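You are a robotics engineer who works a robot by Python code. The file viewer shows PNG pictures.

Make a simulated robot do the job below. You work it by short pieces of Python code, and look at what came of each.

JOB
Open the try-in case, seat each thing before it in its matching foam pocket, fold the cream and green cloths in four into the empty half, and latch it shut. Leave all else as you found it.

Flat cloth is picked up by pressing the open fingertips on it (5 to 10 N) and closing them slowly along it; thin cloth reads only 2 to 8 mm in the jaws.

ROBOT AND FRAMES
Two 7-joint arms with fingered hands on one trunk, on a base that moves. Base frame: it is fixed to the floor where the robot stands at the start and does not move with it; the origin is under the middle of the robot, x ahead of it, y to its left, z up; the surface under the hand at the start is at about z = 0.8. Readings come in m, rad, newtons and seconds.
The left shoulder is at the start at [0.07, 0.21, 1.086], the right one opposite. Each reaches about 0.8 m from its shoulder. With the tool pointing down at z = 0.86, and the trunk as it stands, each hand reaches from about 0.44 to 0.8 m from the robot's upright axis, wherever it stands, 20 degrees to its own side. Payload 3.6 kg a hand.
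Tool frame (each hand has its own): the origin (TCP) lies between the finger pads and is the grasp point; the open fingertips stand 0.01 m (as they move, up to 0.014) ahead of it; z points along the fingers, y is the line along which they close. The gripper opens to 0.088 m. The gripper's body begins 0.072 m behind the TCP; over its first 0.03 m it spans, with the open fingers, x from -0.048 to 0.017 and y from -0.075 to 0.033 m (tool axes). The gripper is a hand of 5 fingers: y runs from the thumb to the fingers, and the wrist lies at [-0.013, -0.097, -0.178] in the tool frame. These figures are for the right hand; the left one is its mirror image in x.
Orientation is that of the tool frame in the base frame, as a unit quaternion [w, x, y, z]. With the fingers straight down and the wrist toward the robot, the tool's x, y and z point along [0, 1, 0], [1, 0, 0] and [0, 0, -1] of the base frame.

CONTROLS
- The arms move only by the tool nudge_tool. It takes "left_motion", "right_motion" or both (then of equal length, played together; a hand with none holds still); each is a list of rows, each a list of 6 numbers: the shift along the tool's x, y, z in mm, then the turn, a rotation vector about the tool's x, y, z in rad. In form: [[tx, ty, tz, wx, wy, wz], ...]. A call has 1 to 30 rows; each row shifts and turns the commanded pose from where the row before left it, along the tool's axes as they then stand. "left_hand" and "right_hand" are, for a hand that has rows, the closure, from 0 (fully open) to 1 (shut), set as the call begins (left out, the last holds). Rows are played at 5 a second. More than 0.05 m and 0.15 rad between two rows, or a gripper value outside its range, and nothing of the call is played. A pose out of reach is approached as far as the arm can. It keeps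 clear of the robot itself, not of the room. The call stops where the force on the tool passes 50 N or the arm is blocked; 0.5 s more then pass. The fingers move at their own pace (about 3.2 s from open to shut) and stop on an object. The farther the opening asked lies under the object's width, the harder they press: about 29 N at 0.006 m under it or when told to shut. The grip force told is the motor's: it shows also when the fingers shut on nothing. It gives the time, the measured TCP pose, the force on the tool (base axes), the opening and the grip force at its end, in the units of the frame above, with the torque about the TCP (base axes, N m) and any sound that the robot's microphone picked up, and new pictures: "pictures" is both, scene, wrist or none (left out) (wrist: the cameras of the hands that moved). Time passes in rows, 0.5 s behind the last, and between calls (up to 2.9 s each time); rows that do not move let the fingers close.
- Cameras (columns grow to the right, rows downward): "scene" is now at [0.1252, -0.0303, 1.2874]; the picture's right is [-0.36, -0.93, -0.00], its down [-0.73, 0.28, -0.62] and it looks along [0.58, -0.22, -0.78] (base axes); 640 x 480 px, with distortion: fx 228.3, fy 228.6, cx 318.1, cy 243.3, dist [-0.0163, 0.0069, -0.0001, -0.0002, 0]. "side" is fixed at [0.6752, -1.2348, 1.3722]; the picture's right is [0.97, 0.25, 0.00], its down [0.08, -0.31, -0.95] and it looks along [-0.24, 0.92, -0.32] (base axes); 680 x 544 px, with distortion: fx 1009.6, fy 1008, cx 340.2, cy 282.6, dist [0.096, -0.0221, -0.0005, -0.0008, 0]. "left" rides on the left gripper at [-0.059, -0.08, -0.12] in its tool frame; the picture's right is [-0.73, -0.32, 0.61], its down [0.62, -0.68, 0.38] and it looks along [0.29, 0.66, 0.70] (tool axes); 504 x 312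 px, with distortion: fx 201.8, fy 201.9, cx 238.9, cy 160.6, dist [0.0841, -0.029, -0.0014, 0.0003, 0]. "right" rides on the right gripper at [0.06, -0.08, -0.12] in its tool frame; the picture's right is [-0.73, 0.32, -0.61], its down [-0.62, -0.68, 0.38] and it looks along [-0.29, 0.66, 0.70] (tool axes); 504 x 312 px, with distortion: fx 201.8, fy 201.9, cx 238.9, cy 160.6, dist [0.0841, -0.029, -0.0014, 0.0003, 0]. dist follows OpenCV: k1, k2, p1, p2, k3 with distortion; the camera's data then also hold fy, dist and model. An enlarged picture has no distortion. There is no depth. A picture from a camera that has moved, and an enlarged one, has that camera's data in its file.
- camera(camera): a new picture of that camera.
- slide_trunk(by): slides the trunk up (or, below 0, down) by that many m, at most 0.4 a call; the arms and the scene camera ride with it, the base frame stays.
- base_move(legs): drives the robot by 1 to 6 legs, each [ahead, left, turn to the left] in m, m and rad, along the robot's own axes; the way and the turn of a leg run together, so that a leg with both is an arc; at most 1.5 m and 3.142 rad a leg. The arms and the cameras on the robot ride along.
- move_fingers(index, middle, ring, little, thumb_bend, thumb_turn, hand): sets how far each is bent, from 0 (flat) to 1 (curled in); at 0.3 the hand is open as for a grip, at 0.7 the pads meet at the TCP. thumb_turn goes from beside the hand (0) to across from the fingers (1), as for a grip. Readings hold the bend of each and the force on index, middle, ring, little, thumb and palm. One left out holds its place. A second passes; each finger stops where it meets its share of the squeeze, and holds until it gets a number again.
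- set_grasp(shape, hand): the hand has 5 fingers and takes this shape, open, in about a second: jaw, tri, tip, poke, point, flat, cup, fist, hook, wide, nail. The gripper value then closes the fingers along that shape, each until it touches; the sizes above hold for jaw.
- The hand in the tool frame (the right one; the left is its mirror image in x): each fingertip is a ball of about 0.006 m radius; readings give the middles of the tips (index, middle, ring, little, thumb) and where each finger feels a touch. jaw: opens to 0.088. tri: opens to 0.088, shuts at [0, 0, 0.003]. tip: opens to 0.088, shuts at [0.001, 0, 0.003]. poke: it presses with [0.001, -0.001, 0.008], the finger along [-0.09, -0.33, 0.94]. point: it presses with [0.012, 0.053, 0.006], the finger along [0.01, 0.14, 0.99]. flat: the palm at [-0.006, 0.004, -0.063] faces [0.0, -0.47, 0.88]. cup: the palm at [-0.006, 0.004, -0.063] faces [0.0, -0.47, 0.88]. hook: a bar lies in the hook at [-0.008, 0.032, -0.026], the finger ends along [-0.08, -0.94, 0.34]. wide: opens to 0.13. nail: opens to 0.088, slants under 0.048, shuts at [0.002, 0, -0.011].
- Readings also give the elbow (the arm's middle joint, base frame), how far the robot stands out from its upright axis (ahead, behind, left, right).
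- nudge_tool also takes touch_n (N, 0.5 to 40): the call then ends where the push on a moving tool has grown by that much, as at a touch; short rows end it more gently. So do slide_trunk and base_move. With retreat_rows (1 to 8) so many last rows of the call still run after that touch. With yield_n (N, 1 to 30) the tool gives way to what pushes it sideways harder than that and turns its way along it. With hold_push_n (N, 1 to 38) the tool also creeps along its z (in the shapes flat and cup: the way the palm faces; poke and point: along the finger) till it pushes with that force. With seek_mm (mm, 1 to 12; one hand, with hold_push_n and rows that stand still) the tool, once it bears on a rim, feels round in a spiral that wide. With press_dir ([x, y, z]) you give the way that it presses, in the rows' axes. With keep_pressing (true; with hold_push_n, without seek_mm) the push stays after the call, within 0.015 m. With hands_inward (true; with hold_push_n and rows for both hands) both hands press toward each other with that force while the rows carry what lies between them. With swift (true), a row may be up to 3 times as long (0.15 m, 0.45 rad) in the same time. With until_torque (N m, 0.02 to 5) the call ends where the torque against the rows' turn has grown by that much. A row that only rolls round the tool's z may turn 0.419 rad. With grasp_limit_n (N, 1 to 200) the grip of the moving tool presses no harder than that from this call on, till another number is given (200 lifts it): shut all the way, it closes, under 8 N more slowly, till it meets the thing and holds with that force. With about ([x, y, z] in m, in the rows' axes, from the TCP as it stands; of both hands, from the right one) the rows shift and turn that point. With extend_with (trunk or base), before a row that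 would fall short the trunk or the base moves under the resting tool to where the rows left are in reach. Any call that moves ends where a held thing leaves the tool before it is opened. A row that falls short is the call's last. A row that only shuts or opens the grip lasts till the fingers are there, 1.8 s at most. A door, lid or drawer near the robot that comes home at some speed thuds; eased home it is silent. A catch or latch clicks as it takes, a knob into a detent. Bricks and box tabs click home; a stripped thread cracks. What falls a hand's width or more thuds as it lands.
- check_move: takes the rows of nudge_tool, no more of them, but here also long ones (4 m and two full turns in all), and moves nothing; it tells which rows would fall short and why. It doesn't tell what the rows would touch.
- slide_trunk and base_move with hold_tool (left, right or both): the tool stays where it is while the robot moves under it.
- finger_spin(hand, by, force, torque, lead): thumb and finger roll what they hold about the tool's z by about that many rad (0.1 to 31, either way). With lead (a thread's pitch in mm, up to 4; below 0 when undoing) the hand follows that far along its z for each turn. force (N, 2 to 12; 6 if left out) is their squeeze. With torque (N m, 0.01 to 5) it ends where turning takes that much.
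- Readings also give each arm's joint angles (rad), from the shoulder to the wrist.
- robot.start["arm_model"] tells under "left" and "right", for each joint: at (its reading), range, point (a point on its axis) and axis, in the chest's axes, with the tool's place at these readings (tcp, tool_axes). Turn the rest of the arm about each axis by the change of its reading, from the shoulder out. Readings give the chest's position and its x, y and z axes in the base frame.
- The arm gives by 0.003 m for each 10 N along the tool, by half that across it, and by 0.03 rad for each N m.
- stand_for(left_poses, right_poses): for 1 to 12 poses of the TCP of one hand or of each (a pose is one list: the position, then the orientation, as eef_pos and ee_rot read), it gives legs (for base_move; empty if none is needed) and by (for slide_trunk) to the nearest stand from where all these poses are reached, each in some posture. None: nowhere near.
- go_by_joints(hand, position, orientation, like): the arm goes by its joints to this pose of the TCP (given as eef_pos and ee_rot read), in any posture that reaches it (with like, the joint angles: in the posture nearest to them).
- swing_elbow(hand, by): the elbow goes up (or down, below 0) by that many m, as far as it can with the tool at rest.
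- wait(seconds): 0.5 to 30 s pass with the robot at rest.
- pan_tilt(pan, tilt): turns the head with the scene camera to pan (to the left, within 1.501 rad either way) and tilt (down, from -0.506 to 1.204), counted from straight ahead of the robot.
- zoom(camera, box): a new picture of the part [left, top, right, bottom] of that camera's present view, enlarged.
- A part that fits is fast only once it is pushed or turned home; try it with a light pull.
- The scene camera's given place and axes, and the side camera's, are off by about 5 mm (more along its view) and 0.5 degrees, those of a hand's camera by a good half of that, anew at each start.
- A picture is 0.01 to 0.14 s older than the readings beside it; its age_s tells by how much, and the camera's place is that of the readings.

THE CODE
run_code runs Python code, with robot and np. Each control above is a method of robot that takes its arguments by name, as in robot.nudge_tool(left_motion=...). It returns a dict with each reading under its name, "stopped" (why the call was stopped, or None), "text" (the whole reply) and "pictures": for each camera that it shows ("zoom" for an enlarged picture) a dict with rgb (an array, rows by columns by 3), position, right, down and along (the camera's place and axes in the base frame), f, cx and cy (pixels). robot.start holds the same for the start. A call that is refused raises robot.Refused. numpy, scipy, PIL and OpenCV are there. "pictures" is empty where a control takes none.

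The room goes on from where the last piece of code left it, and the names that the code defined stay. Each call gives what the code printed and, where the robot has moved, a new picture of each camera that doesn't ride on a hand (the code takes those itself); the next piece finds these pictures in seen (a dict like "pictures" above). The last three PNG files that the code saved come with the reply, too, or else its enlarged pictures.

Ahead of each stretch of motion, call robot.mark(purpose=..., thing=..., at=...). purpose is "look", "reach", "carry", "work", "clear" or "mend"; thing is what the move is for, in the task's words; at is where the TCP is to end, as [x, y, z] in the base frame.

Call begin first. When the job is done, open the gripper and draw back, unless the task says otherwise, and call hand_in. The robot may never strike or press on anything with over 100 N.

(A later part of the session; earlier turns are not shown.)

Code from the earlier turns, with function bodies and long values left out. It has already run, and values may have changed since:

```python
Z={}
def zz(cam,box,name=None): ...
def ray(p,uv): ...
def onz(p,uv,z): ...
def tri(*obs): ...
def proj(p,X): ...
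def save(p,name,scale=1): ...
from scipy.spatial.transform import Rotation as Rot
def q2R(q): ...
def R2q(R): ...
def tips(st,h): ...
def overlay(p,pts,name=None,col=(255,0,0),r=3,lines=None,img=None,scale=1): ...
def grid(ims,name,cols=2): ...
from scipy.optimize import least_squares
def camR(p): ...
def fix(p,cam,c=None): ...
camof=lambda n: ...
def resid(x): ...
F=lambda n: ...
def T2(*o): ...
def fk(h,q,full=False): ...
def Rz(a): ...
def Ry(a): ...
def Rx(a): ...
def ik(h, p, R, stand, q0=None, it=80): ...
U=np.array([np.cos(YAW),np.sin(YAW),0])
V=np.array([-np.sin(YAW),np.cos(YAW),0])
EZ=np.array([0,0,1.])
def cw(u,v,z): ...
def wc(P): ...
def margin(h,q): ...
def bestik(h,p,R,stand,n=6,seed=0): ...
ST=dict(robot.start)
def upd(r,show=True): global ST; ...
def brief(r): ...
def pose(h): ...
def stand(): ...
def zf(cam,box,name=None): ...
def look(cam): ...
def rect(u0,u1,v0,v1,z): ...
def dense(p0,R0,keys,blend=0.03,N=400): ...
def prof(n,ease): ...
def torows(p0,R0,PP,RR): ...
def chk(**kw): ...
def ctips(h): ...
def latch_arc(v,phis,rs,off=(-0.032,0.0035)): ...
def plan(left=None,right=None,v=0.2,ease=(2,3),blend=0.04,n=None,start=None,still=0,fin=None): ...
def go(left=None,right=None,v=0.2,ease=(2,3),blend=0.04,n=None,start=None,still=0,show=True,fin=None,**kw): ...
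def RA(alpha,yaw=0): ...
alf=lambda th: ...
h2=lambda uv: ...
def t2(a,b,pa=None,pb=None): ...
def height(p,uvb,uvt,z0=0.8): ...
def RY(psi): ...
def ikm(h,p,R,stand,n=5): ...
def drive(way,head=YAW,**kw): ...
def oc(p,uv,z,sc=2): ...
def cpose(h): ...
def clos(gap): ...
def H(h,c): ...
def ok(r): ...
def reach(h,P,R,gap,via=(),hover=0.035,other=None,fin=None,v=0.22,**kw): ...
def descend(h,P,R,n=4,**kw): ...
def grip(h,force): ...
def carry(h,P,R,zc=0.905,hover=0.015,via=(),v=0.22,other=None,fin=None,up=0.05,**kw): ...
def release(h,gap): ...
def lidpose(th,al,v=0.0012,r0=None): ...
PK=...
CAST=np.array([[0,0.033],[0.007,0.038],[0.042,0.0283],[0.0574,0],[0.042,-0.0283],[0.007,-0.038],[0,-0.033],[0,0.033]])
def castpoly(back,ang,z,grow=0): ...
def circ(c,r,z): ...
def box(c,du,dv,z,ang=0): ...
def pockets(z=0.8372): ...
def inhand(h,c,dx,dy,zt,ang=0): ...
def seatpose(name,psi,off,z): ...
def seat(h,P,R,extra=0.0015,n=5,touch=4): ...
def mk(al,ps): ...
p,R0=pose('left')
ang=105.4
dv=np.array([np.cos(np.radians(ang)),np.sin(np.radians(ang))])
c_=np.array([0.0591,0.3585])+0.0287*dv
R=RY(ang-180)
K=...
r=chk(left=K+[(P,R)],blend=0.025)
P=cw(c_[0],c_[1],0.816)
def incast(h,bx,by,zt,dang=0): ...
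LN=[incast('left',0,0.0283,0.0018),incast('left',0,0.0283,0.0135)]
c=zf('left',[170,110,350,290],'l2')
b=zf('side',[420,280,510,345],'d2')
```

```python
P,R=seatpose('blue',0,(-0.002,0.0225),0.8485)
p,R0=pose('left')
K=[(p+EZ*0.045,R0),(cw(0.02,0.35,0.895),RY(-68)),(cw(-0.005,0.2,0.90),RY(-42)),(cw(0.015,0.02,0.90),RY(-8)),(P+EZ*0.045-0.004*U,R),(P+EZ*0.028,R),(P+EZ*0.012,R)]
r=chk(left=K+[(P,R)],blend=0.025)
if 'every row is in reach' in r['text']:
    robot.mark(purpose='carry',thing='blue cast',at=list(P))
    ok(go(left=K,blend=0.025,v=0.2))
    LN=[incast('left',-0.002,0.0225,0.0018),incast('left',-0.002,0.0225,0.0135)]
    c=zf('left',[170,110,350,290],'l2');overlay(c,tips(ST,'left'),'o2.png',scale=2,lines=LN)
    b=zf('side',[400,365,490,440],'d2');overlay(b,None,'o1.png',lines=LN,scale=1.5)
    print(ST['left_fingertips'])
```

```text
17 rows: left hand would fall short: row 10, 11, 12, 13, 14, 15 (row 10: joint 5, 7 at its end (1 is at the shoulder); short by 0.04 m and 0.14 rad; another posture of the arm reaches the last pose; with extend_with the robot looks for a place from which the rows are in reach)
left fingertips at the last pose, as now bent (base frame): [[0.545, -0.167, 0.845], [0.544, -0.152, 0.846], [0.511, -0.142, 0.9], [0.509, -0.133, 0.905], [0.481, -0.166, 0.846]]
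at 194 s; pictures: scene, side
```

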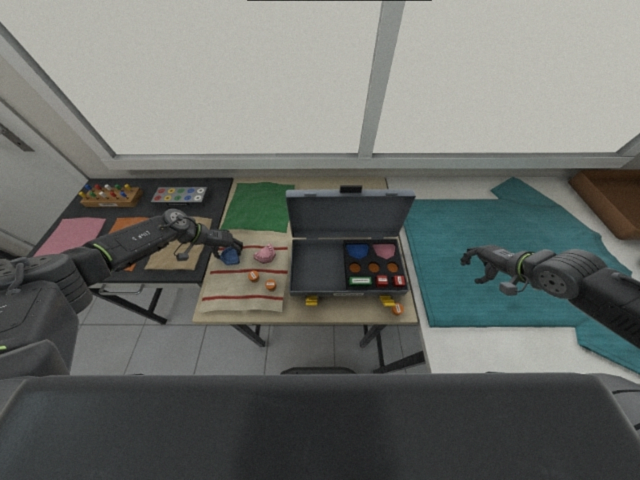

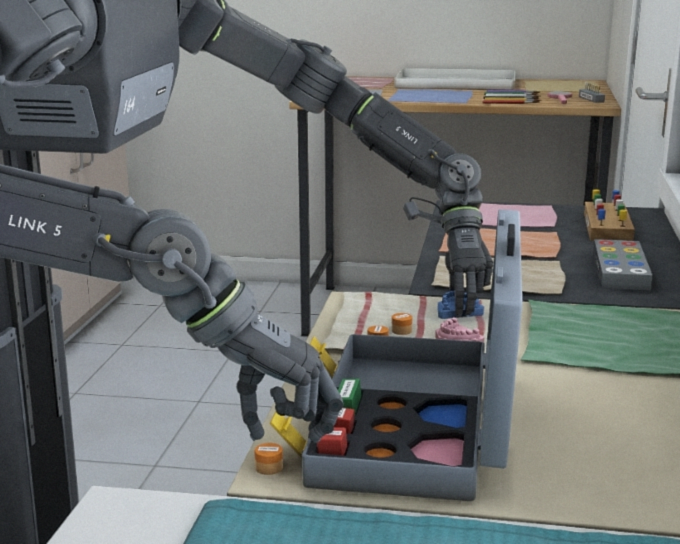

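```python
tail=[(cw(0.015,0.02,0.90),RY(-3)),(P+EZ*0.045-0.004*U,R),(P+EZ*0.028,R),(P+EZ*0.012,R)]
cands={}
for nm,mid in dict(a=[(cw(0.03,0.38,0.895),RY(-45)),(cw(-0.005,0.33,0.90),RY(-15)),(cw(0.0,0.2,0.90),RY(-8))],
                   b=[(cw(0.045,0.385,0.895),RY(-40)),(cw(0.03,0.37,0.90),RY(-10)),(cw(0.0,0.22,0.90),RY(-5))],
                   c=[(cw(0.01,0.37,0.895),RY(-55)),(cw(-0.02,0.30,0.90),RY(-25)),(cw(-0.01,0.18,0.90),RY(-10))],
                   d=[(cw(0.03,0.35,0.895),RY(-55)),(cw(0.01,0.27,0.90),RY(-25)),(cw(0.005,0.18,0.90),RY(-10))]).items():
    K=[(p+EZ*0.04,R0)]+mid+tail;cands[nm]=K
    m=plan(left=K+[(P,R)],blend=0.025)
    print(nm,len(m['left_motion']),robot.check_move(**m)['text'].split('\n')[0][:170])
```

```text
a 22 left hand would fall short: row 11, 12, 13, 14, 15, 16, 17, 18, 19, 20 (row 11: joint 5, 7 at its end (1 is at the shoulder); short by 0.016 m and 0.017 rad; another post
b 24 left hand would fall short: row 12, 13, 14, 15, 16, 17, 18, 19, 20, 21, 22 (row 12: joint 5, 7 at its end (1 is at the shoulder); short by 0.012 m and 0.017 rad; another 
c 20 left hand would fall short: row 10, 11, 12, 13, 14, 15, 16, 17, 18 (row 10: joint 5, 7 at its end (1 is at the shoulder); short by 0.016 m and 0.035 rad; another posture 
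d 20 left hand would fall short: row 10, 11, 12, 13, 14, 15, 16, 17, 18 (row 10: joint 5, 7 at its end (1 is at the shoulder); short by 0.018 m and 0.052 rad; another posture
at 194 s; pictures: scene, side
```

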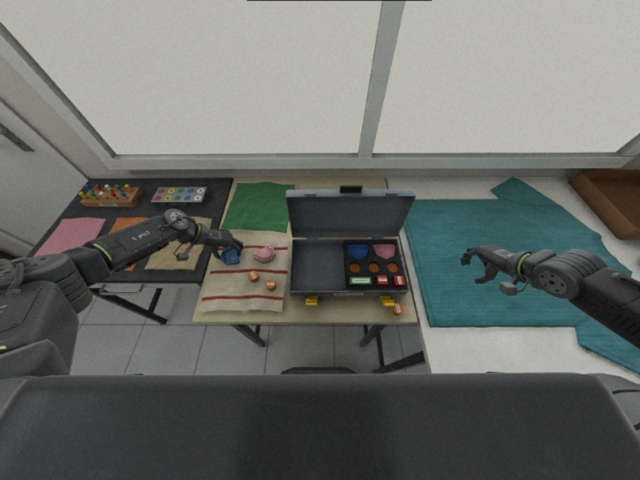

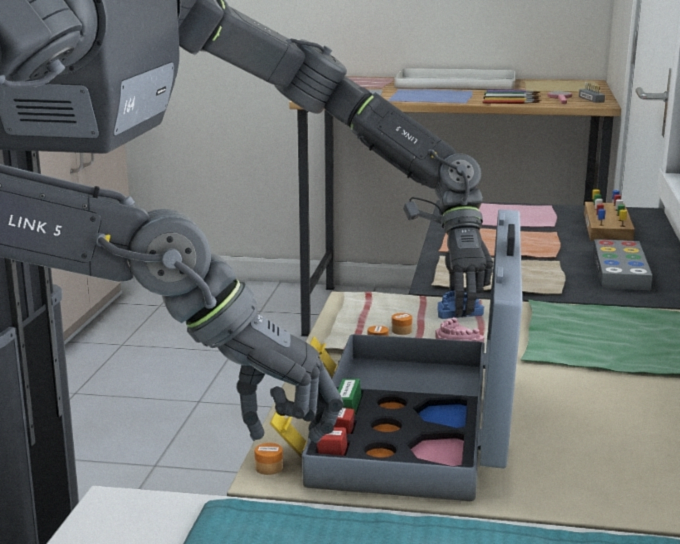

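```python
for al in (78,70,62):
  for nm,mid in dict(a=[(cw(0.03,0.38,0.895),RA(al+6,-55)),(cw(0.005,0.34,0.90),RA(al,-28)),(cw(0.0,0.2,0.90),RA(al+8,-10))],
                   c=[(cw(0.02,0.34,0.90),RA(al+4,-62)),(cw(0.0,0.24,0.905),RA(al,-45)),(cw(0.0,0.12,0.905),RA(al+8,-20))]).items():
    K=[(p+EZ*0.04,R0)]+mid+tail;cands[nm+str(al)]=K
    m=plan(left=K+[(P,R)],blend=0.025)
    print(nm,al,len(m['left_motion']),robot.check_move(**m)['text'].split('\n')[0][:150])
```

```text
a 78 21 every row is in reach
c 78 17 every row is in reach
a 70 22 every row is in reach
c 70 18 every row is in reach
a 62 22 every row is in reach
c 62 20 every row is in reach
at 194 s; pictures: scene, side
```

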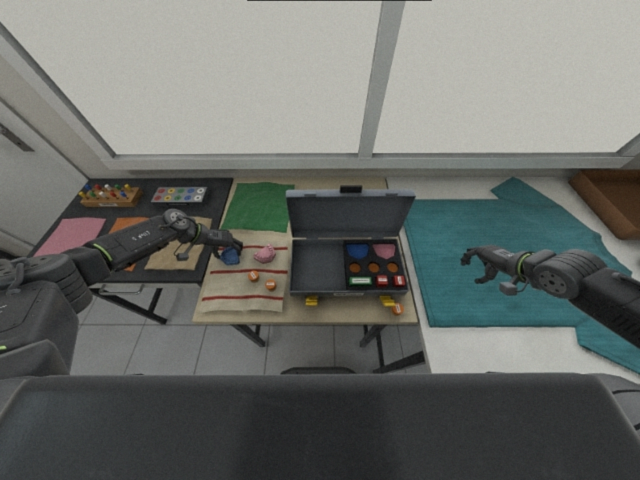

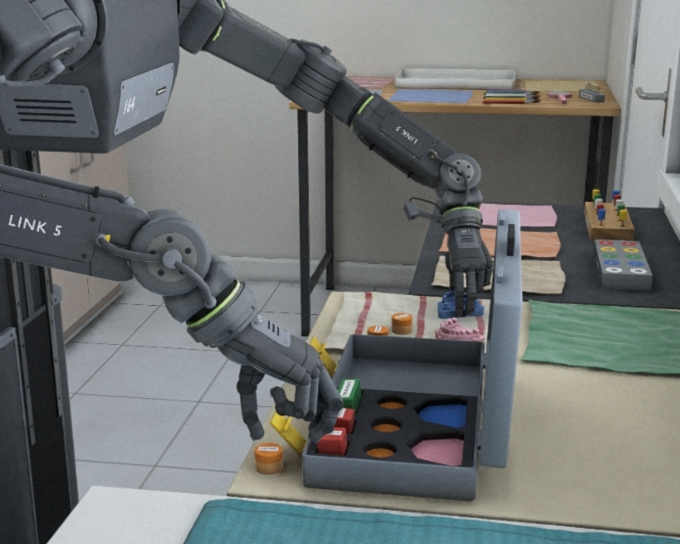

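```python
robot.mark(purpose='carry',thing='blue cast',at=list(P))
ok(go(left=cands['c70'],blend=0.025,v=0.19))
LN=[incast('left',-0.002,0.0225,0.0018),incast('left',-0.002,0.0225,0.0135)]
c=zf('left',[170,110,350,290],'l2');overlay(c,tips(ST,'left'),'o2.png',scale=2,lines=LN)
b=zf('side',[400,365,490,440],'d2');overlay(b,None,'o1.png',lines=LN,scale=1.5)
print(ST['left_fingertips'])
```

```text
L [ 0.5187 -0.1632  0.8608] case [ 0.0526 -0.0407  0.8608] F [-0.1, -0.2, -0.2] gap 0.0536 grip 8.3 ff [5.2, 1.0, 0.1, 0.0, 6.2, 0.0]
R [ 0.4143 -0.4451  0.94  ] case [-0.0795 -0.3107  0.94  ] F [-0.5, -0.5, -0.2] gap 0.0399 grip 0.2 ff [0.0, 0.1, 0.1, 0.0, 0.0, 0.1]
  > left joints allow a turn about the tool's z of: [1.047, -0.524]
  err left [-0.2908 -1.2087  0.3   ] mm  q [1.086, -0.12, -1.761, 1.136, 0.49, -1.21, 1.597]
[[-0.0088, 0.0261, 0.0041], [0.0072, 0.0248, 0.0022], [0.0208, -0.0031, -0.0547], [0.0309, -0.0055, -0.0586], [-0.0009, -0.038, 0.0033]]
at 199 s; pictures: scene, side, o2.png, o1.png
```

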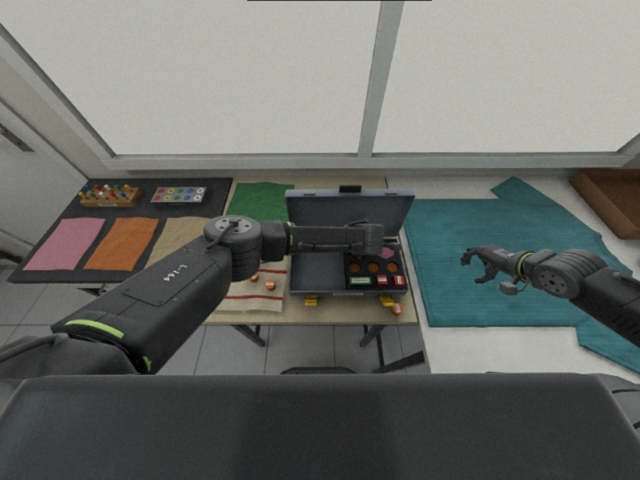

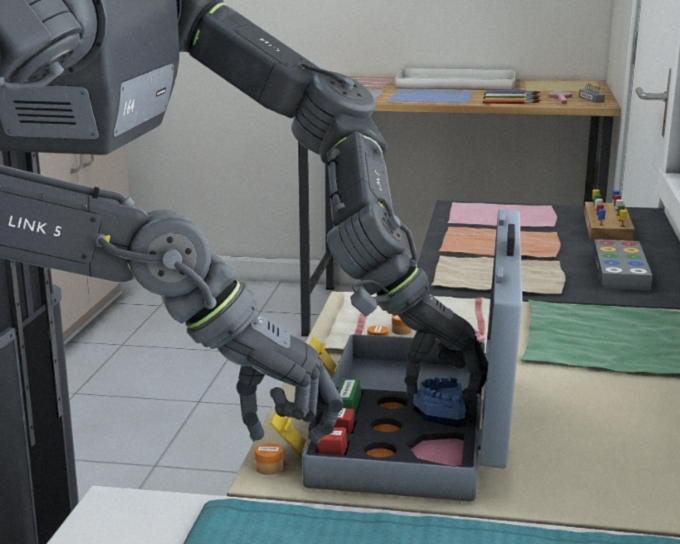

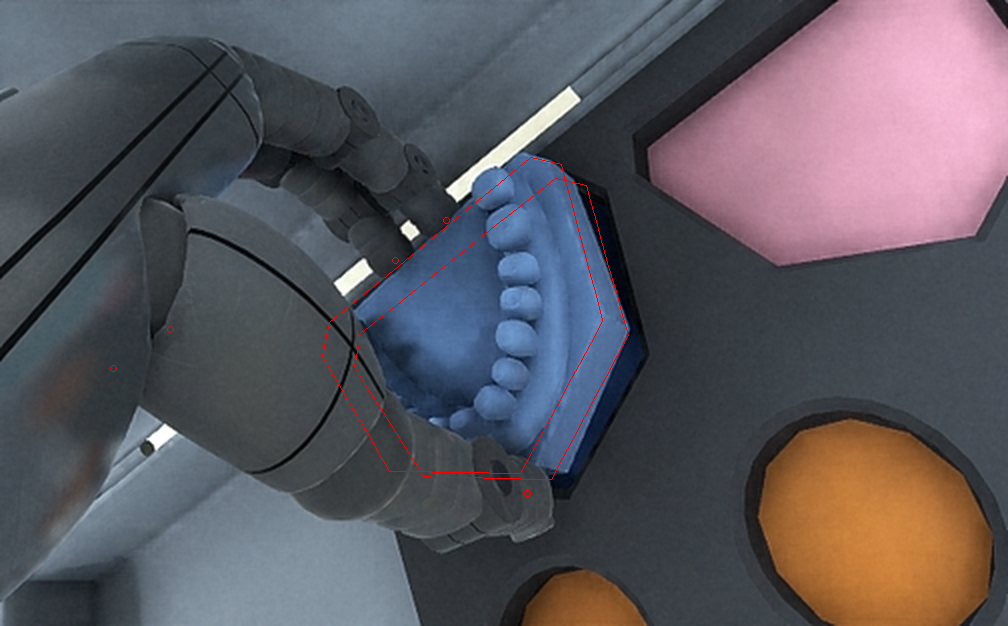

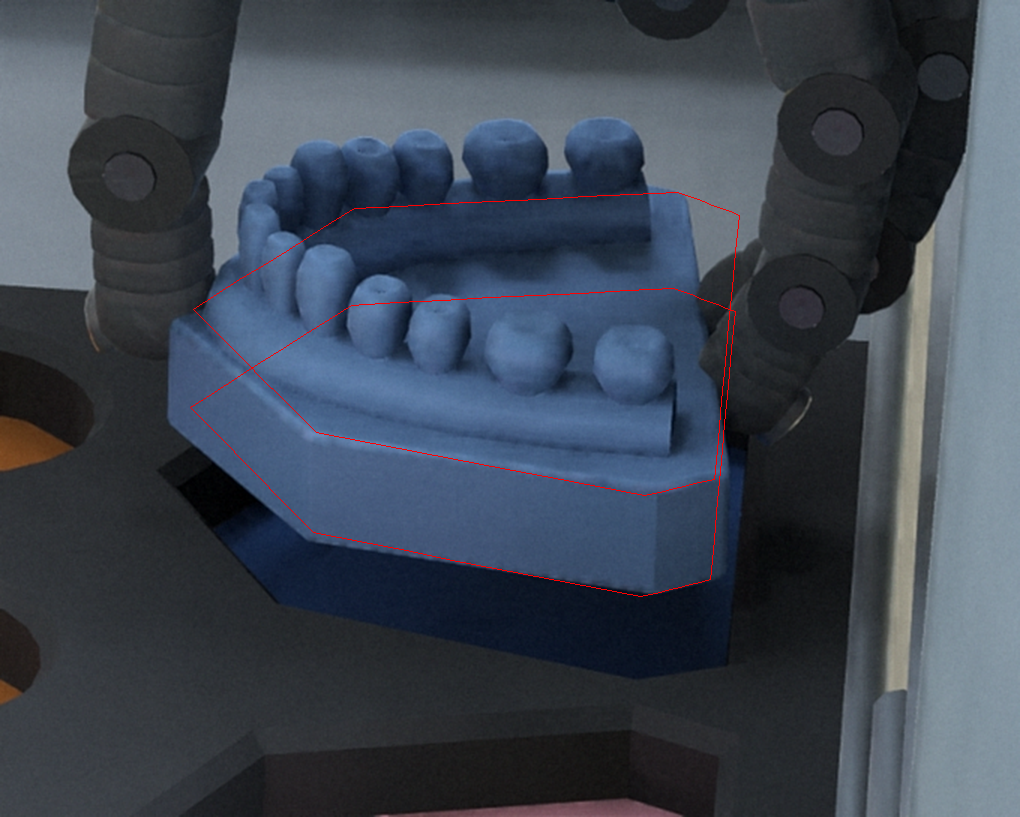

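```python
def fitcast(obs,x0):
    # x: back centre u,v, bottom z, yaw(apex dir, deg), tilt a, tilt b, shape(4)
    def pt(x,name):
        sh=dict(apex=(0.0574+x[6],0),side=(0.043+x[7],0.0283+x[8]),cham=(0.008,0.0375+x[9]),back=(0,0.033+x[10]))
        k,s,tb=name.split('_');a,b=sh[k];b=b*(1 if s=='R' else -1)   # R: to the robot's right when the apex faces the robot
        loc=np.array([a,b,0.0117 if tb=='t' else 0])
        Rc=Rz(np.radians(x[3]))@Rot.from_rotvec([x[4],x[5],0]).as_matrix()
        q=np.array(x[:3])+Rc@loc;return cw(*q)
    def res(x):
        r=[]
        for p,sc,name,uv in obs:
            X=pt(x,name);d=np.linalg.norm(X-p['position']);uv=(np.array(uv)+.5)/sc-.5
            r+=list((proj(p,X)[0]-uv)/p['f']*d/(0.0005 if d>0.5 else 0.0008))
        return np.r_[r,x[4:6]/0.05,x[6:]/0.0008]
    s=least_squares(res,np.r_[x0,np.zeros(7)],x_scale=[1,1,1,100,10,10,1,1,1,1,1]);print(s.x,np.round(s.fun,1));return s.x
d2,l2=Z['d2'],Z['l2']
x=fitcast([(d2,1.5,'apex_R_t',(172,322)),(d2,1.5,'apex_R_b',(168,418)),(d2,1.5,'side_R_t',(312,438)),(d2,1.5,'side_R_b',(305,538)),(d2,1.5,'cham_R_t',(655,497)),(d2,1.5,'cham_R_b',(655,593)),
 (d2,1.5,'back_R_t',(727,476)),(d2,1.5,'back_R_b',(722,574)),(d2,1.5,'back_L_t',(687,196)),
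 (l2,2,'apex_R_t',(536,470)),(l2,2,'apex_R_b',(567,472)),(l2,2,'side_R_t',(603,318)),(l2,2,'side_R_b',(628,326)),(l2,2,'cham_R_t',(552,163)),(l2,2,'back_R_t',(522,153))],[0.075,-0.042,0.847,180])
```

```text
[  0.0729  -0.0406   0.8476 186.0925  -0.0147  -0.0096  -0.0001   0.0002  -0.001    0.0006   0.0006] [ 0.6 -0.6  0.8 -0.3  0.5 -0.2  1.3 -0.3  0.2 -1.1 -0.8 -0.1  0.6 -0.3  0.7  0.1  0.4  0.1  1.1  0.   0.8  1.4  1.4 -0.4  1.5  1.5  0.9  0.6  0.3
  1.3 -0.3 -0.2 -0.1  0.2 -1.3  0.7  0.8]
at 199 s; pictures: none, as the robot has not moved
```

```python
def castfix(h,x,name):
    p,R0=pose(h);D=Rz(np.radians(180-x[3]));b=cw(x[0],x[1],p[2]);t=cw(PK[name][0],PK[name][1],p[2])
    return t+D@(p-b),D@R0
Pn,Rn=castfix('left',x,'blue')
P=Pn.copy();P[2]=0.848
r=go(left=[(Pn-EZ*0.003,Rn),(P,Rn)],n=6,ease=(0,1),blend=0.002,touch_n=4.5)
print(ctips('left'))
c=zf('left',[170,110,350,290],'l2');save(c,'o2.png',2)
b=zf('side',[400,365,490,440],'d2');save(b,'o1.png',1.5)
```

```text
L [ 0.5214 -0.161   0.8489] case [ 0.0555 -0.0388  0.8489] F [0.0, 0.9, 2.6] gap 0.0536 grip 7.4 ff [5.0, 1.0, 0.0, 0.0, 6.5, 0.0]
R [ 0.4142 -0.4449  0.9402] case [-0.0796 -0.3105  0.9402] F [-0.4, -0.4, -0.3] gap 0.0399 grip 0.0 ff [0.0, 0.0, 0.0, 0.0, 0.1, 0.1]
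  > left joints allow a turn about the tool's z of: [0.873, -0.524]
  err left [0.1302 0.6545 0.9   ] mm  q [0.981, -0.089, -1.635, 1.119, 0.372, -1.147, 1.417]
[[ 0.0805 -0.0503  0.8448]
 [ 0.0809 -0.0342  0.8467]
 [ 0.0547 -0.0178  0.9036]
 [ 0.0534 -0.0075  0.9076]
 [ 0.0185 -0.0331  0.846 ]]
at 201 s; pictures: scene, side, o2.png, o1.png
```

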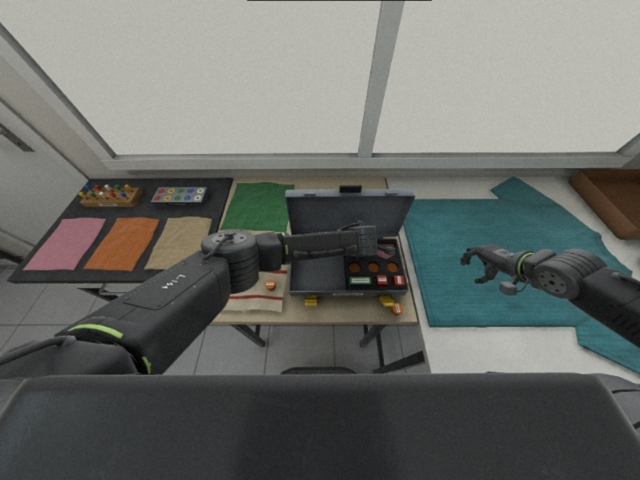

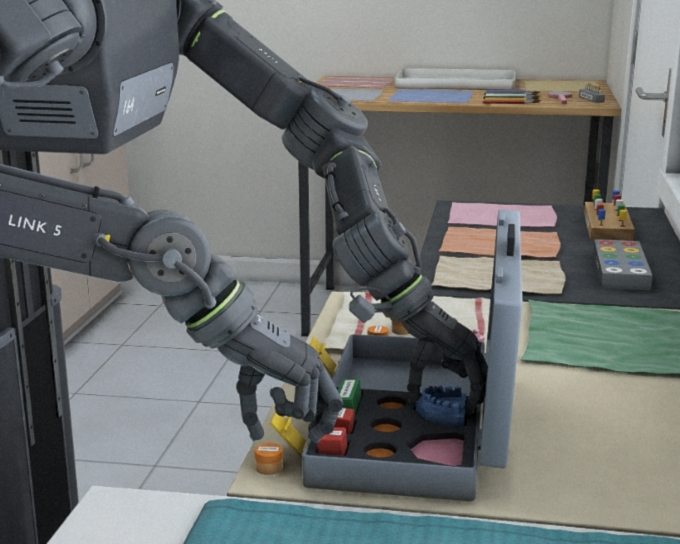

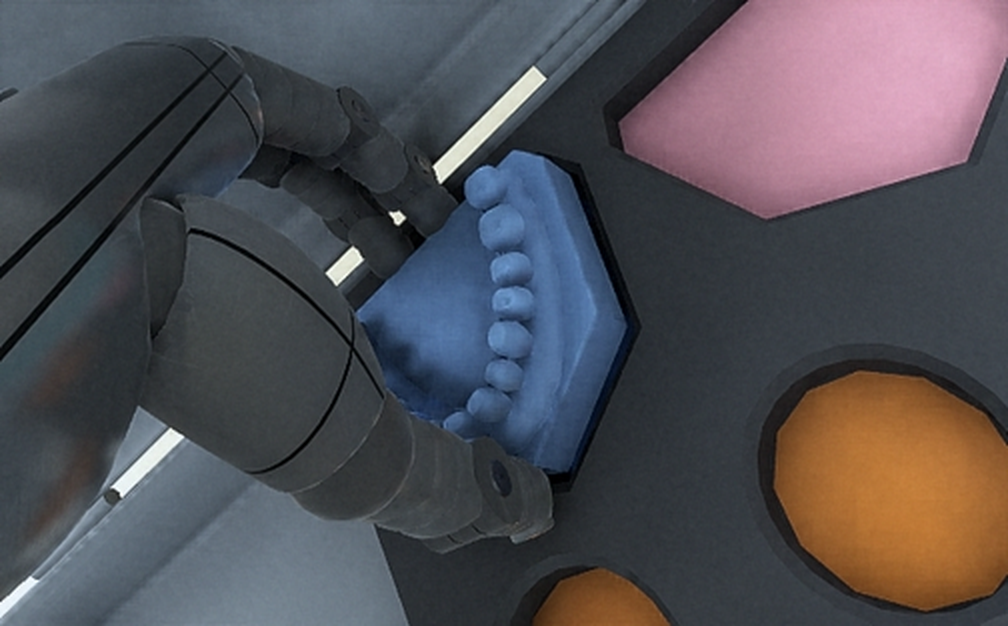

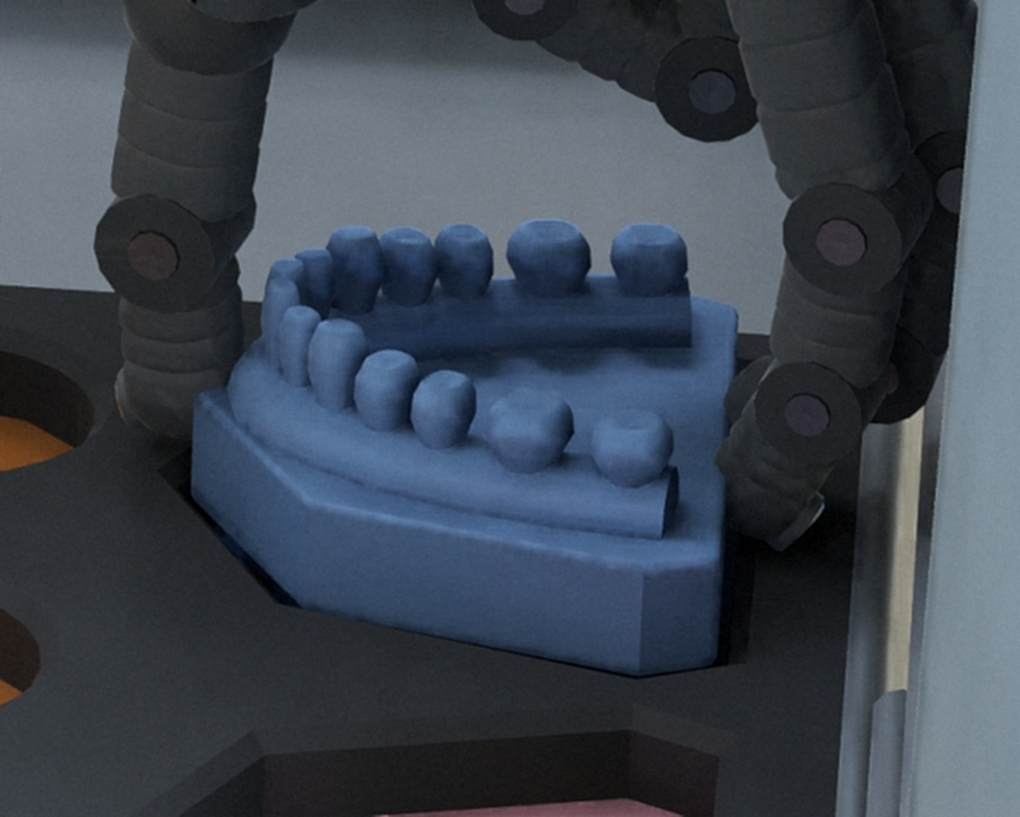

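```python
robot.mark(purpose='clear',thing='blue cast',at=list(cw(0.02,-0.03,0.90)))
r=upd(robot.nudge_tool(left_motion=[[0]*6,[0,0,-0.5,0,0,0],[0,-1.5,-1,0,0,0],[0,-2,-1,0,0,0]],left_hand=clos(0.064)))
print(ctips('left'))
b=zf('side',[400,365,490,440],'d2');save(b,'o1.png',1.5)
```

```text
L [ 0.5182 -0.1614  0.8504] case [ 0.0523 -0.0388  0.8504] F [-1.1, -0.8, 0.6] gap 0.0621 grip 0.0 ff [0.1, 1.8, 0.0, 0.1, 0.0, 0.0]
R [ 0.4142 -0.4451  0.9402] case [-0.0796 -0.3107  0.9402] F [-0.1, -0.8, -0.3] gap 0.0399 grip 0.1 ff [0.1, 0.0, 0.0, 0.0, 0.0, 0.1]
  > left joints allow a turn about the tool's z of: [0.873, -0.524]
[[ 0.0893 -0.0499  0.8472]
 [ 0.0898 -0.0366  0.8464]
 [ 0.0485 -0.0179  0.8981]
 [ 0.0494 -0.0076  0.9044]
 [ 0.0144 -0.0337  0.8488]]
at 203 s; pictures: scene, side, o1.png
```

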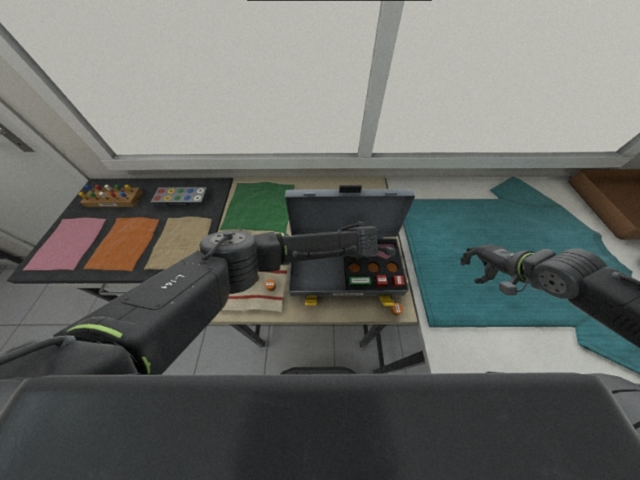

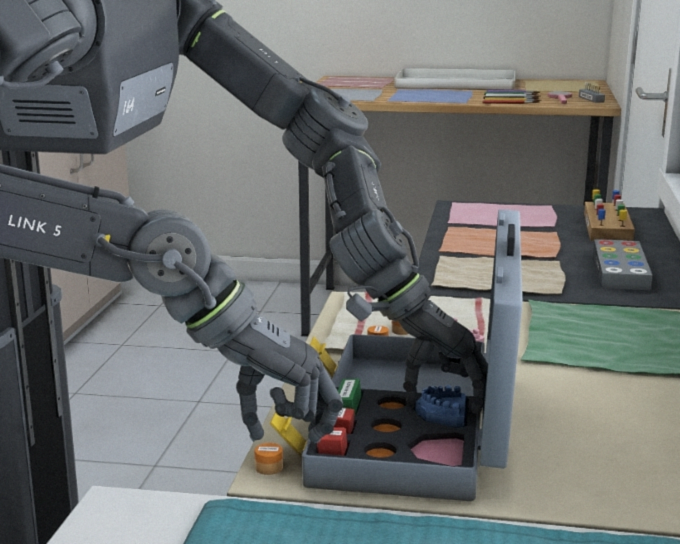

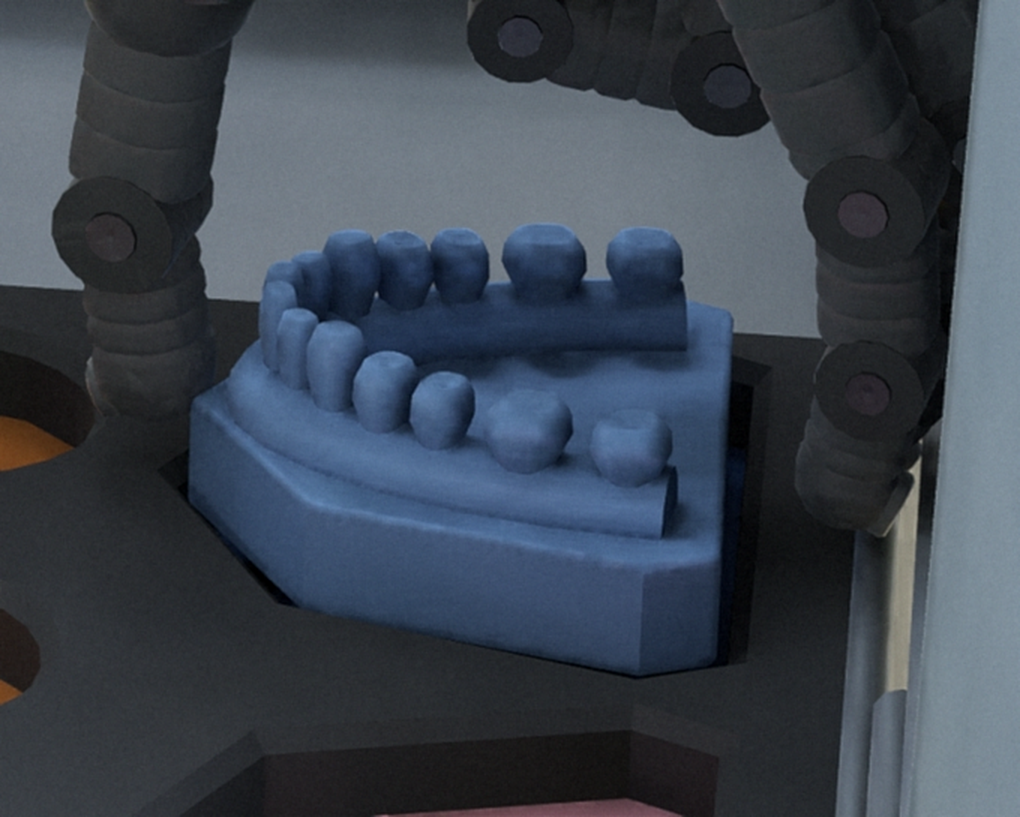

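```python
d2=Z['d2'];c=zf('left',[170,110,350,290],'l2');save(c,'o2.png',2)
x=fitcast([(d2,1.5,'apex_R_t',(192,402)),(d2,1.5,'side_R_t',(305,505)),(d2,1.5,'cham_R_t',(640,574)),
 (d2,1.5,'back_R_t',(721,560)),(d2,1.5,'back_L_t',(731,314))],[0.075,-0.042,0.836,180])
LN=[castpoly((0.0755,-0.0415),180,0.8417),castpoly((0.0755,-0.0415),180,0.8487)]
overlay(d2,None,'o1.png',lines=LN,scale=1.5)
a=zf('scene',[340,260,410,300],'s2');b=zf('side',[310,370,375,460],'d3')
LN=[box(PK['green'],0.02,0.06,0.8555),box(PK['red1'],0.0265,0.0265,0.8548),box(PK['red2'],0.0265,0.0265,0.8548)]
grid([overlay(a,None,lines=LN),overlay(b,None,lines=LN)],'o3.png')
```

```text
[  0.0753  -0.0496   0.8396 181.0144   0.045   -0.0132  -0.0002   0.0003  -0.0006   0.0002   0.0001] [-0.1 -0.8  0.2  1.2  0.2 -0.4 -0.4 -0.1  0.1  0.1  0.9 -0.3 -0.3  0.4 -0.7  0.3  0.1]
at 203 s; pictures: o2.png, o1.png, o3.png
```

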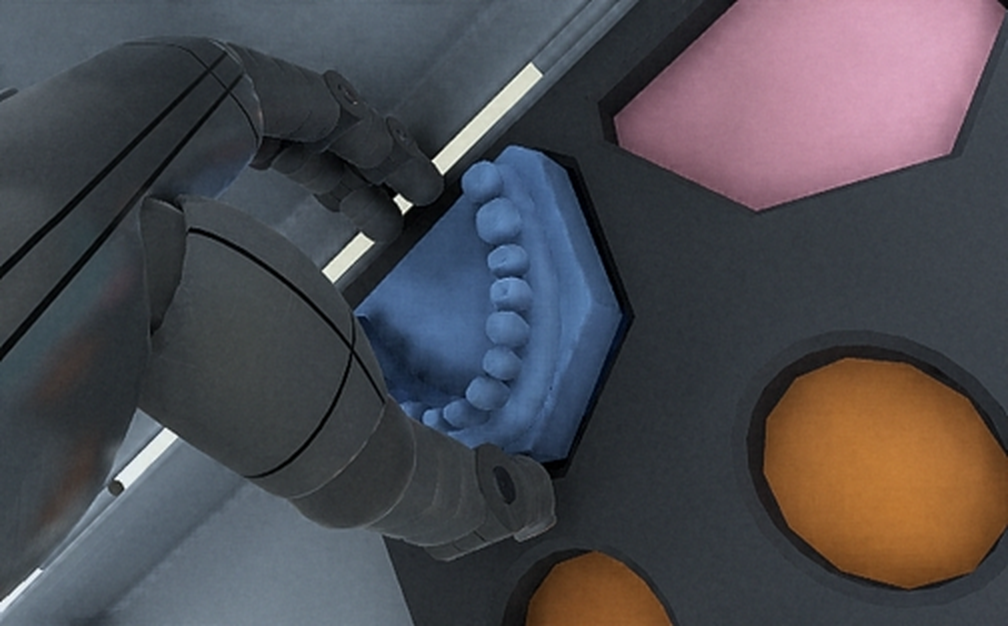

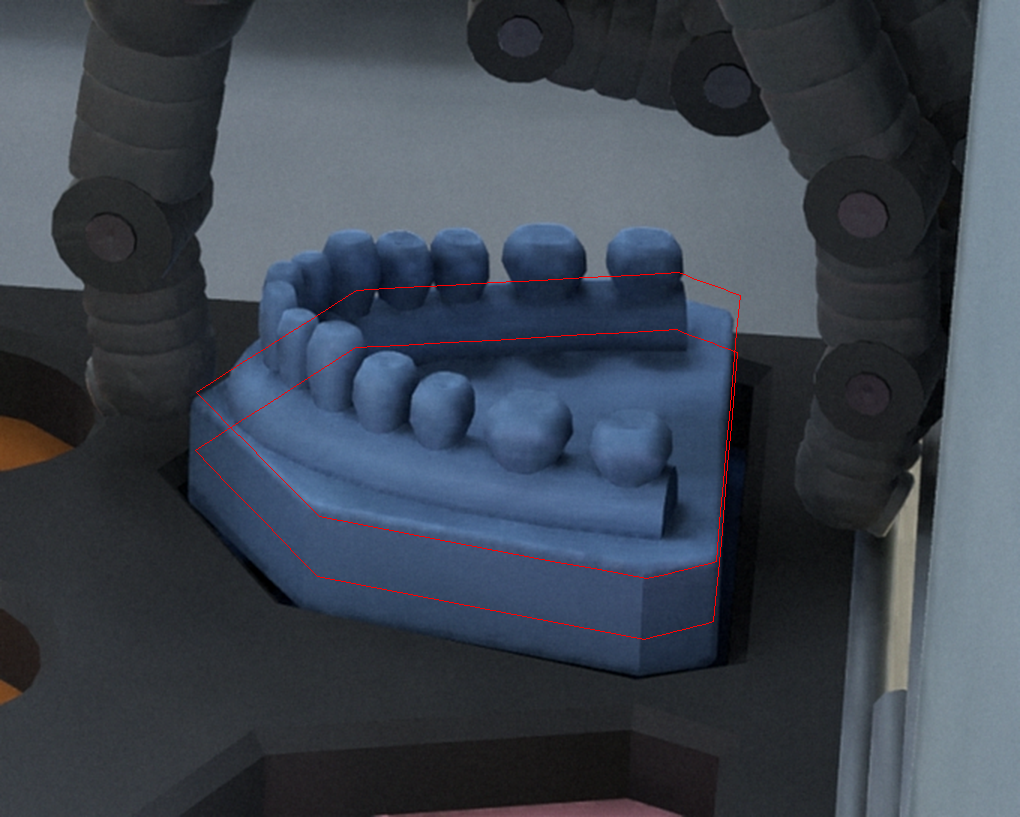

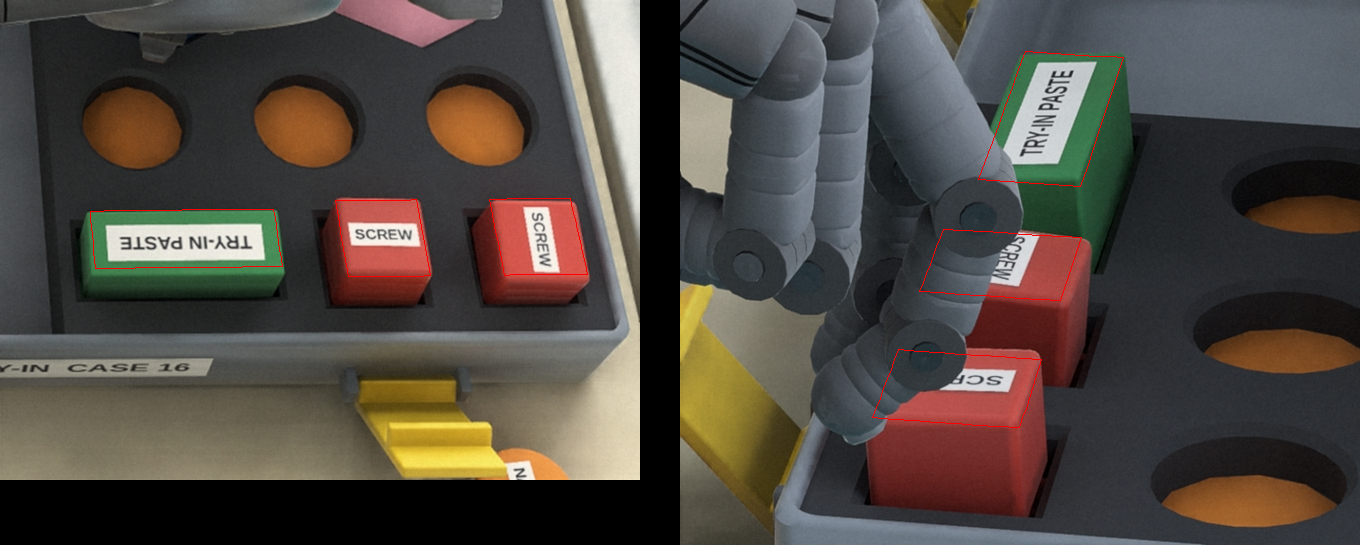

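```python
p,R0=pose('left')
Pp=p-0.036*U+0.001*V
robot.mark(purpose='work',thing='blue cast (press it home)',at=list(Pp))
ok(go(left=[(p+EZ*0.014-0.004*U,R0),(Pp+EZ*0.017,R0)],n=5,blend=0.008,ease=(1,1)))
print(ctips('left'))
r=go(left=[(Pp-EZ*0.003,R0)],n=6,ease=(0,0),touch_n=10)
print(ctips('left'))
b=zf('side',[400,365,490,440],'d2');overlay(b,None,'o1.png',lines=[castpoly((0.0755,-0.0415),180,0.8417)],scale=1.5)
c=zf('left',[150,60,350,290],'l2');save(c,'o2.png',2)
```

```text
L [ 0.4822 -0.1638  0.8672] case [ 0.0162 -0.0376  0.8672] F [0.9, -0.3, 0.4] gap 0.0616 grip 0.1 ff [0.0, 0.1, 0.0, 0.1, 0.0, 0.0]
R [ 0.4143 -0.4451  0.9401] case [-0.0795 -0.3107  0.9401] F [-0.2, -0.7, -0.1] gap 0.0399 grip 0.1 ff [0.0, 0.1, 0.0, 0.0, 0.0, 0.1]
  > left joints allow a turn about the tool's z of: [1.047, -0.698]
  err left [-0.0809  0.2118 -0.2   ] mm  q [0.967, -0.024, -1.634, 1.353, 0.332, -1.304, 1.485]
[[ 0.0533 -0.0486  0.864 ]
 [ 0.0548 -0.0347  0.8638]
 [ 0.0124 -0.0162  0.9143]
 [ 0.0126 -0.0061  0.9193]
 [-0.0217 -0.0326  0.8656]]
L [ 0.4819 -0.1638  0.8499] case [ 0.0159 -0.0376  0.8499] F [0.1, 0.4, 6.8] gap 0.0616 grip 0.1 ff [0.0, 6.8, 0.0, 0.0, 0.1, 0.1]
R [ 0.4137 -0.4449  0.9404] case [-0.0801 -0.3104  0.9404] F [-0.2, -0.9, 0.1] gap 0.0399 grip 0.0 ff [0.1, 0.1, 0.0, 0.1, 0.0, 0.1]
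  > left joints allow a turn about the tool's z of: [1.047, -0.698]
  err left [-0.3809  0.2118  2.5   ] mm  q [0.939, -0.037, -1.649, 1.3, 0.3, -1.257, 1.487]
[[ 0.0529 -0.0489  0.847 ]
 [ 0.0562 -0.0341  0.8473]
 [ 0.0118 -0.0162  0.897 ]
 [ 0.0121 -0.0062  0.902 ]
 [-0.0219 -0.0322  0.8479]]
at 206 s; pictures: scene, side, o1.png, o2.png
```

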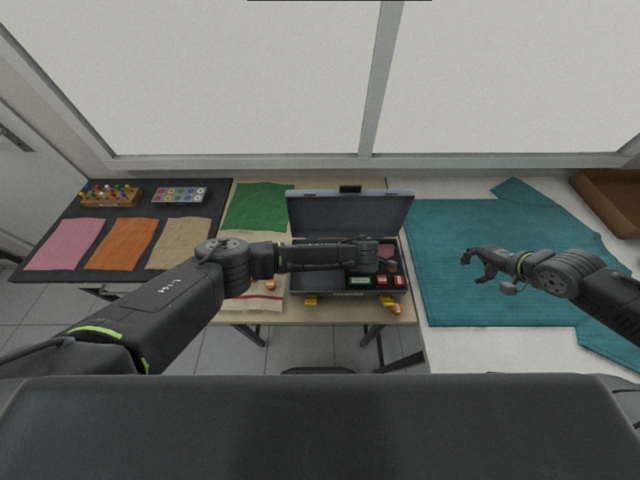

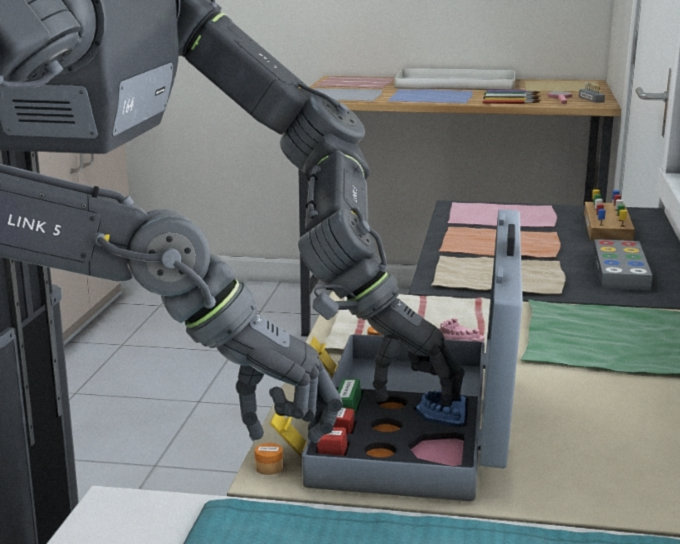

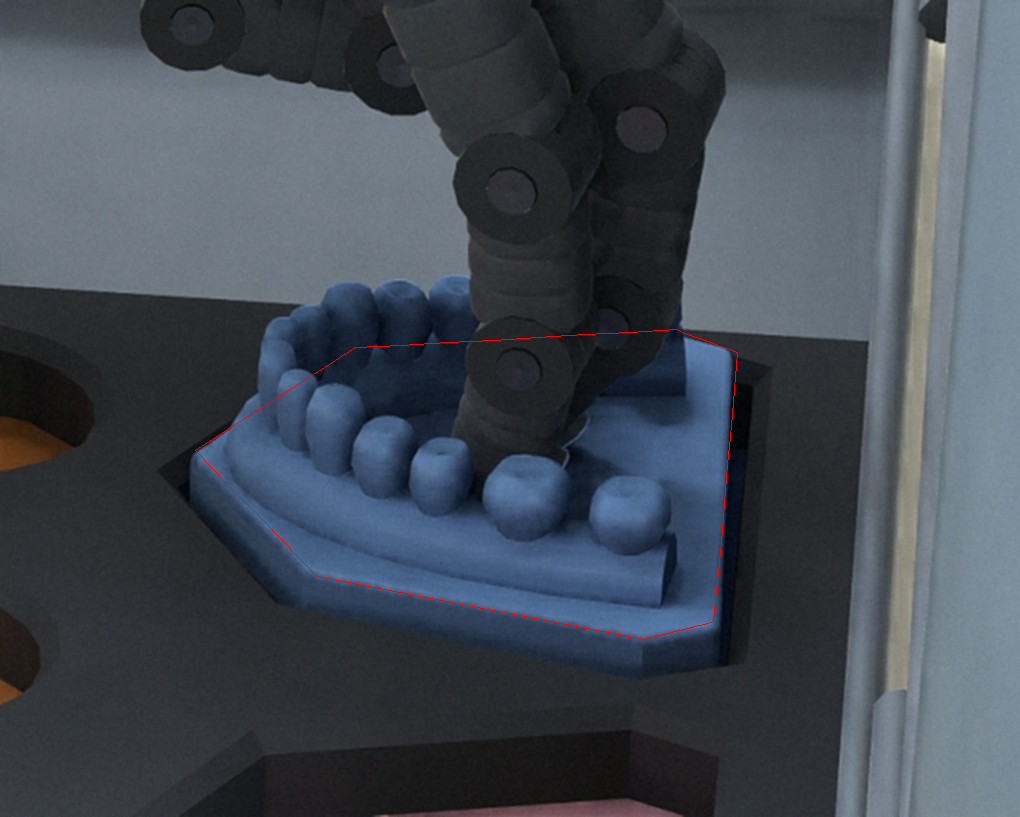

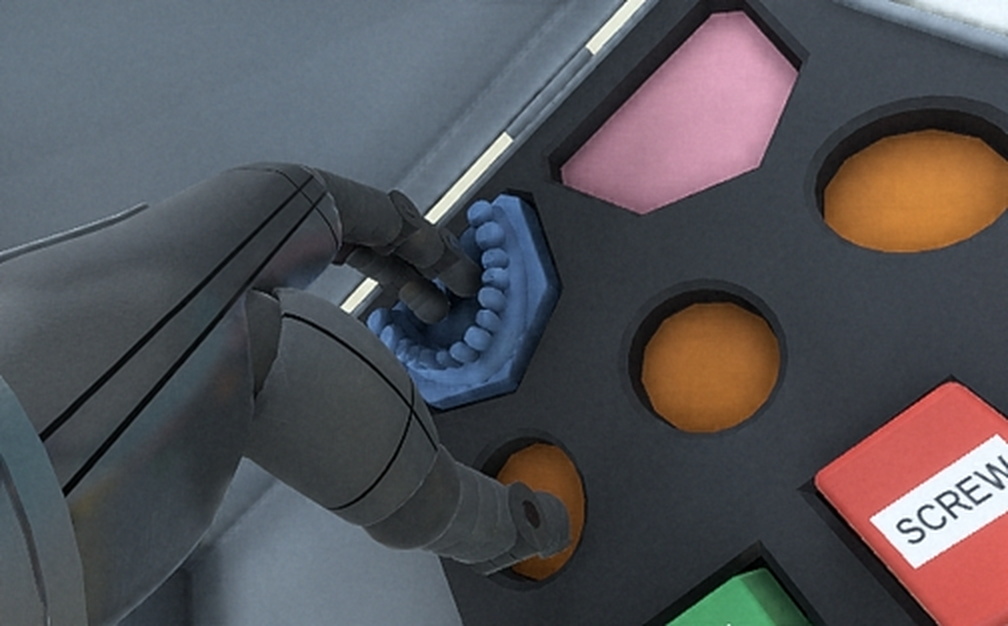

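```python
p,R0=cpose('left')
Lk=[(p+EZ*0.04,R0),(cw(-0.01,0.02,0.915),RY(-5)),(cw(-0.04,0.3,0.93),RY(-5)),(cw(-0.04,0.52,0.93),RY(-10))]
R=RY(-18);P=cw(-0.1394,-0.1398,0.8212)-0.003*R[:,1]
Rk=[(P+EZ*0.09-0.02*V,R),(P+EZ*0.05,R)]
r=chk(left=Lk,right=Rk,blend=0.025)
print(robot.check_move(**plan(right=Rk+[(P,R)]))['text'].split('\n')[0])
if 'every row is in reach' in r['text']:
    robot.mark(purpose='reach',thing='crown jar before the case',at=list(P))
    ok(go(left=Lk,right=Rk,blend=0.025,v=0.22,right_hand=clos(0.042)))
    LN=[circ((-0.1394,-0.139),0.0155,0.825)]
    c=zf('right',[170,110,350,290],'r2');overlay(c,tips(ST,'right'),'o2.png',scale=2,lines=LN)
    print(ctips('right'))
```

```text
18 rows: every row is in reach
left fingertips at the last pose, as now bent (base frame): [[0.408, 0.376, 0.925], [0.41, 0.39, 0.925], [0.366, 0.407, 0.975], [0.366, 0.417, 0.98], [0.332, 0.388, 0.927]]
right fingertips at the last pose, as now bent (base frame): [[0.362, -0.279, 0.867], [0.359, -0.293, 0.868], [0.325, -0.3, 0.918], [0.322, -0.308, 0.923], [0.309, -0.275, 0.868]]
every row is in reach
L [0.3699 0.3852 0.9278] case [-0.0405  0.5199  0.9278] F [-0.4, -0.6, 0.0] gap 0.0616 grip 0.0 ff [0.0, 0.0, 0.1, 0.0, 0.0, 0.0]
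R [ 0.335  -0.2802  0.8699] case [-0.1419 -0.1387  0.8699] F [-0.3, -0.3, 0.0] gap 0.0415 grip 0.0 ff [0.1, 0.1, 0.1, 0.0, 0.0, 0.0]
  > left joints allow a turn about the tool's z of: [0.0, 0.0]
  > right joints allow a turn about the tool's z of: [0.524, -5.061]
  err left [-0.5035 -0.1761 -2.2   ] mm  q [1.358, 1.583, -1.962, 1.895, 1.028, -0.384, 0.471]
  err right [ 0.324   0.2263 -1.3   ] mm  q [-0.468, 0.583, -0.304, 2.361, -0.182, -1.309, 0.96]
[[-0.1141 -0.1405  0.8676]
 [-0.1187 -0.1543  0.8666]
 [-0.1538 -0.1568  0.917 ]
 [-0.158  -0.1645  0.922 ]
 [-0.1688 -0.1294  0.8671]]
at 211 s; pictures: scene, side, o2.png
```

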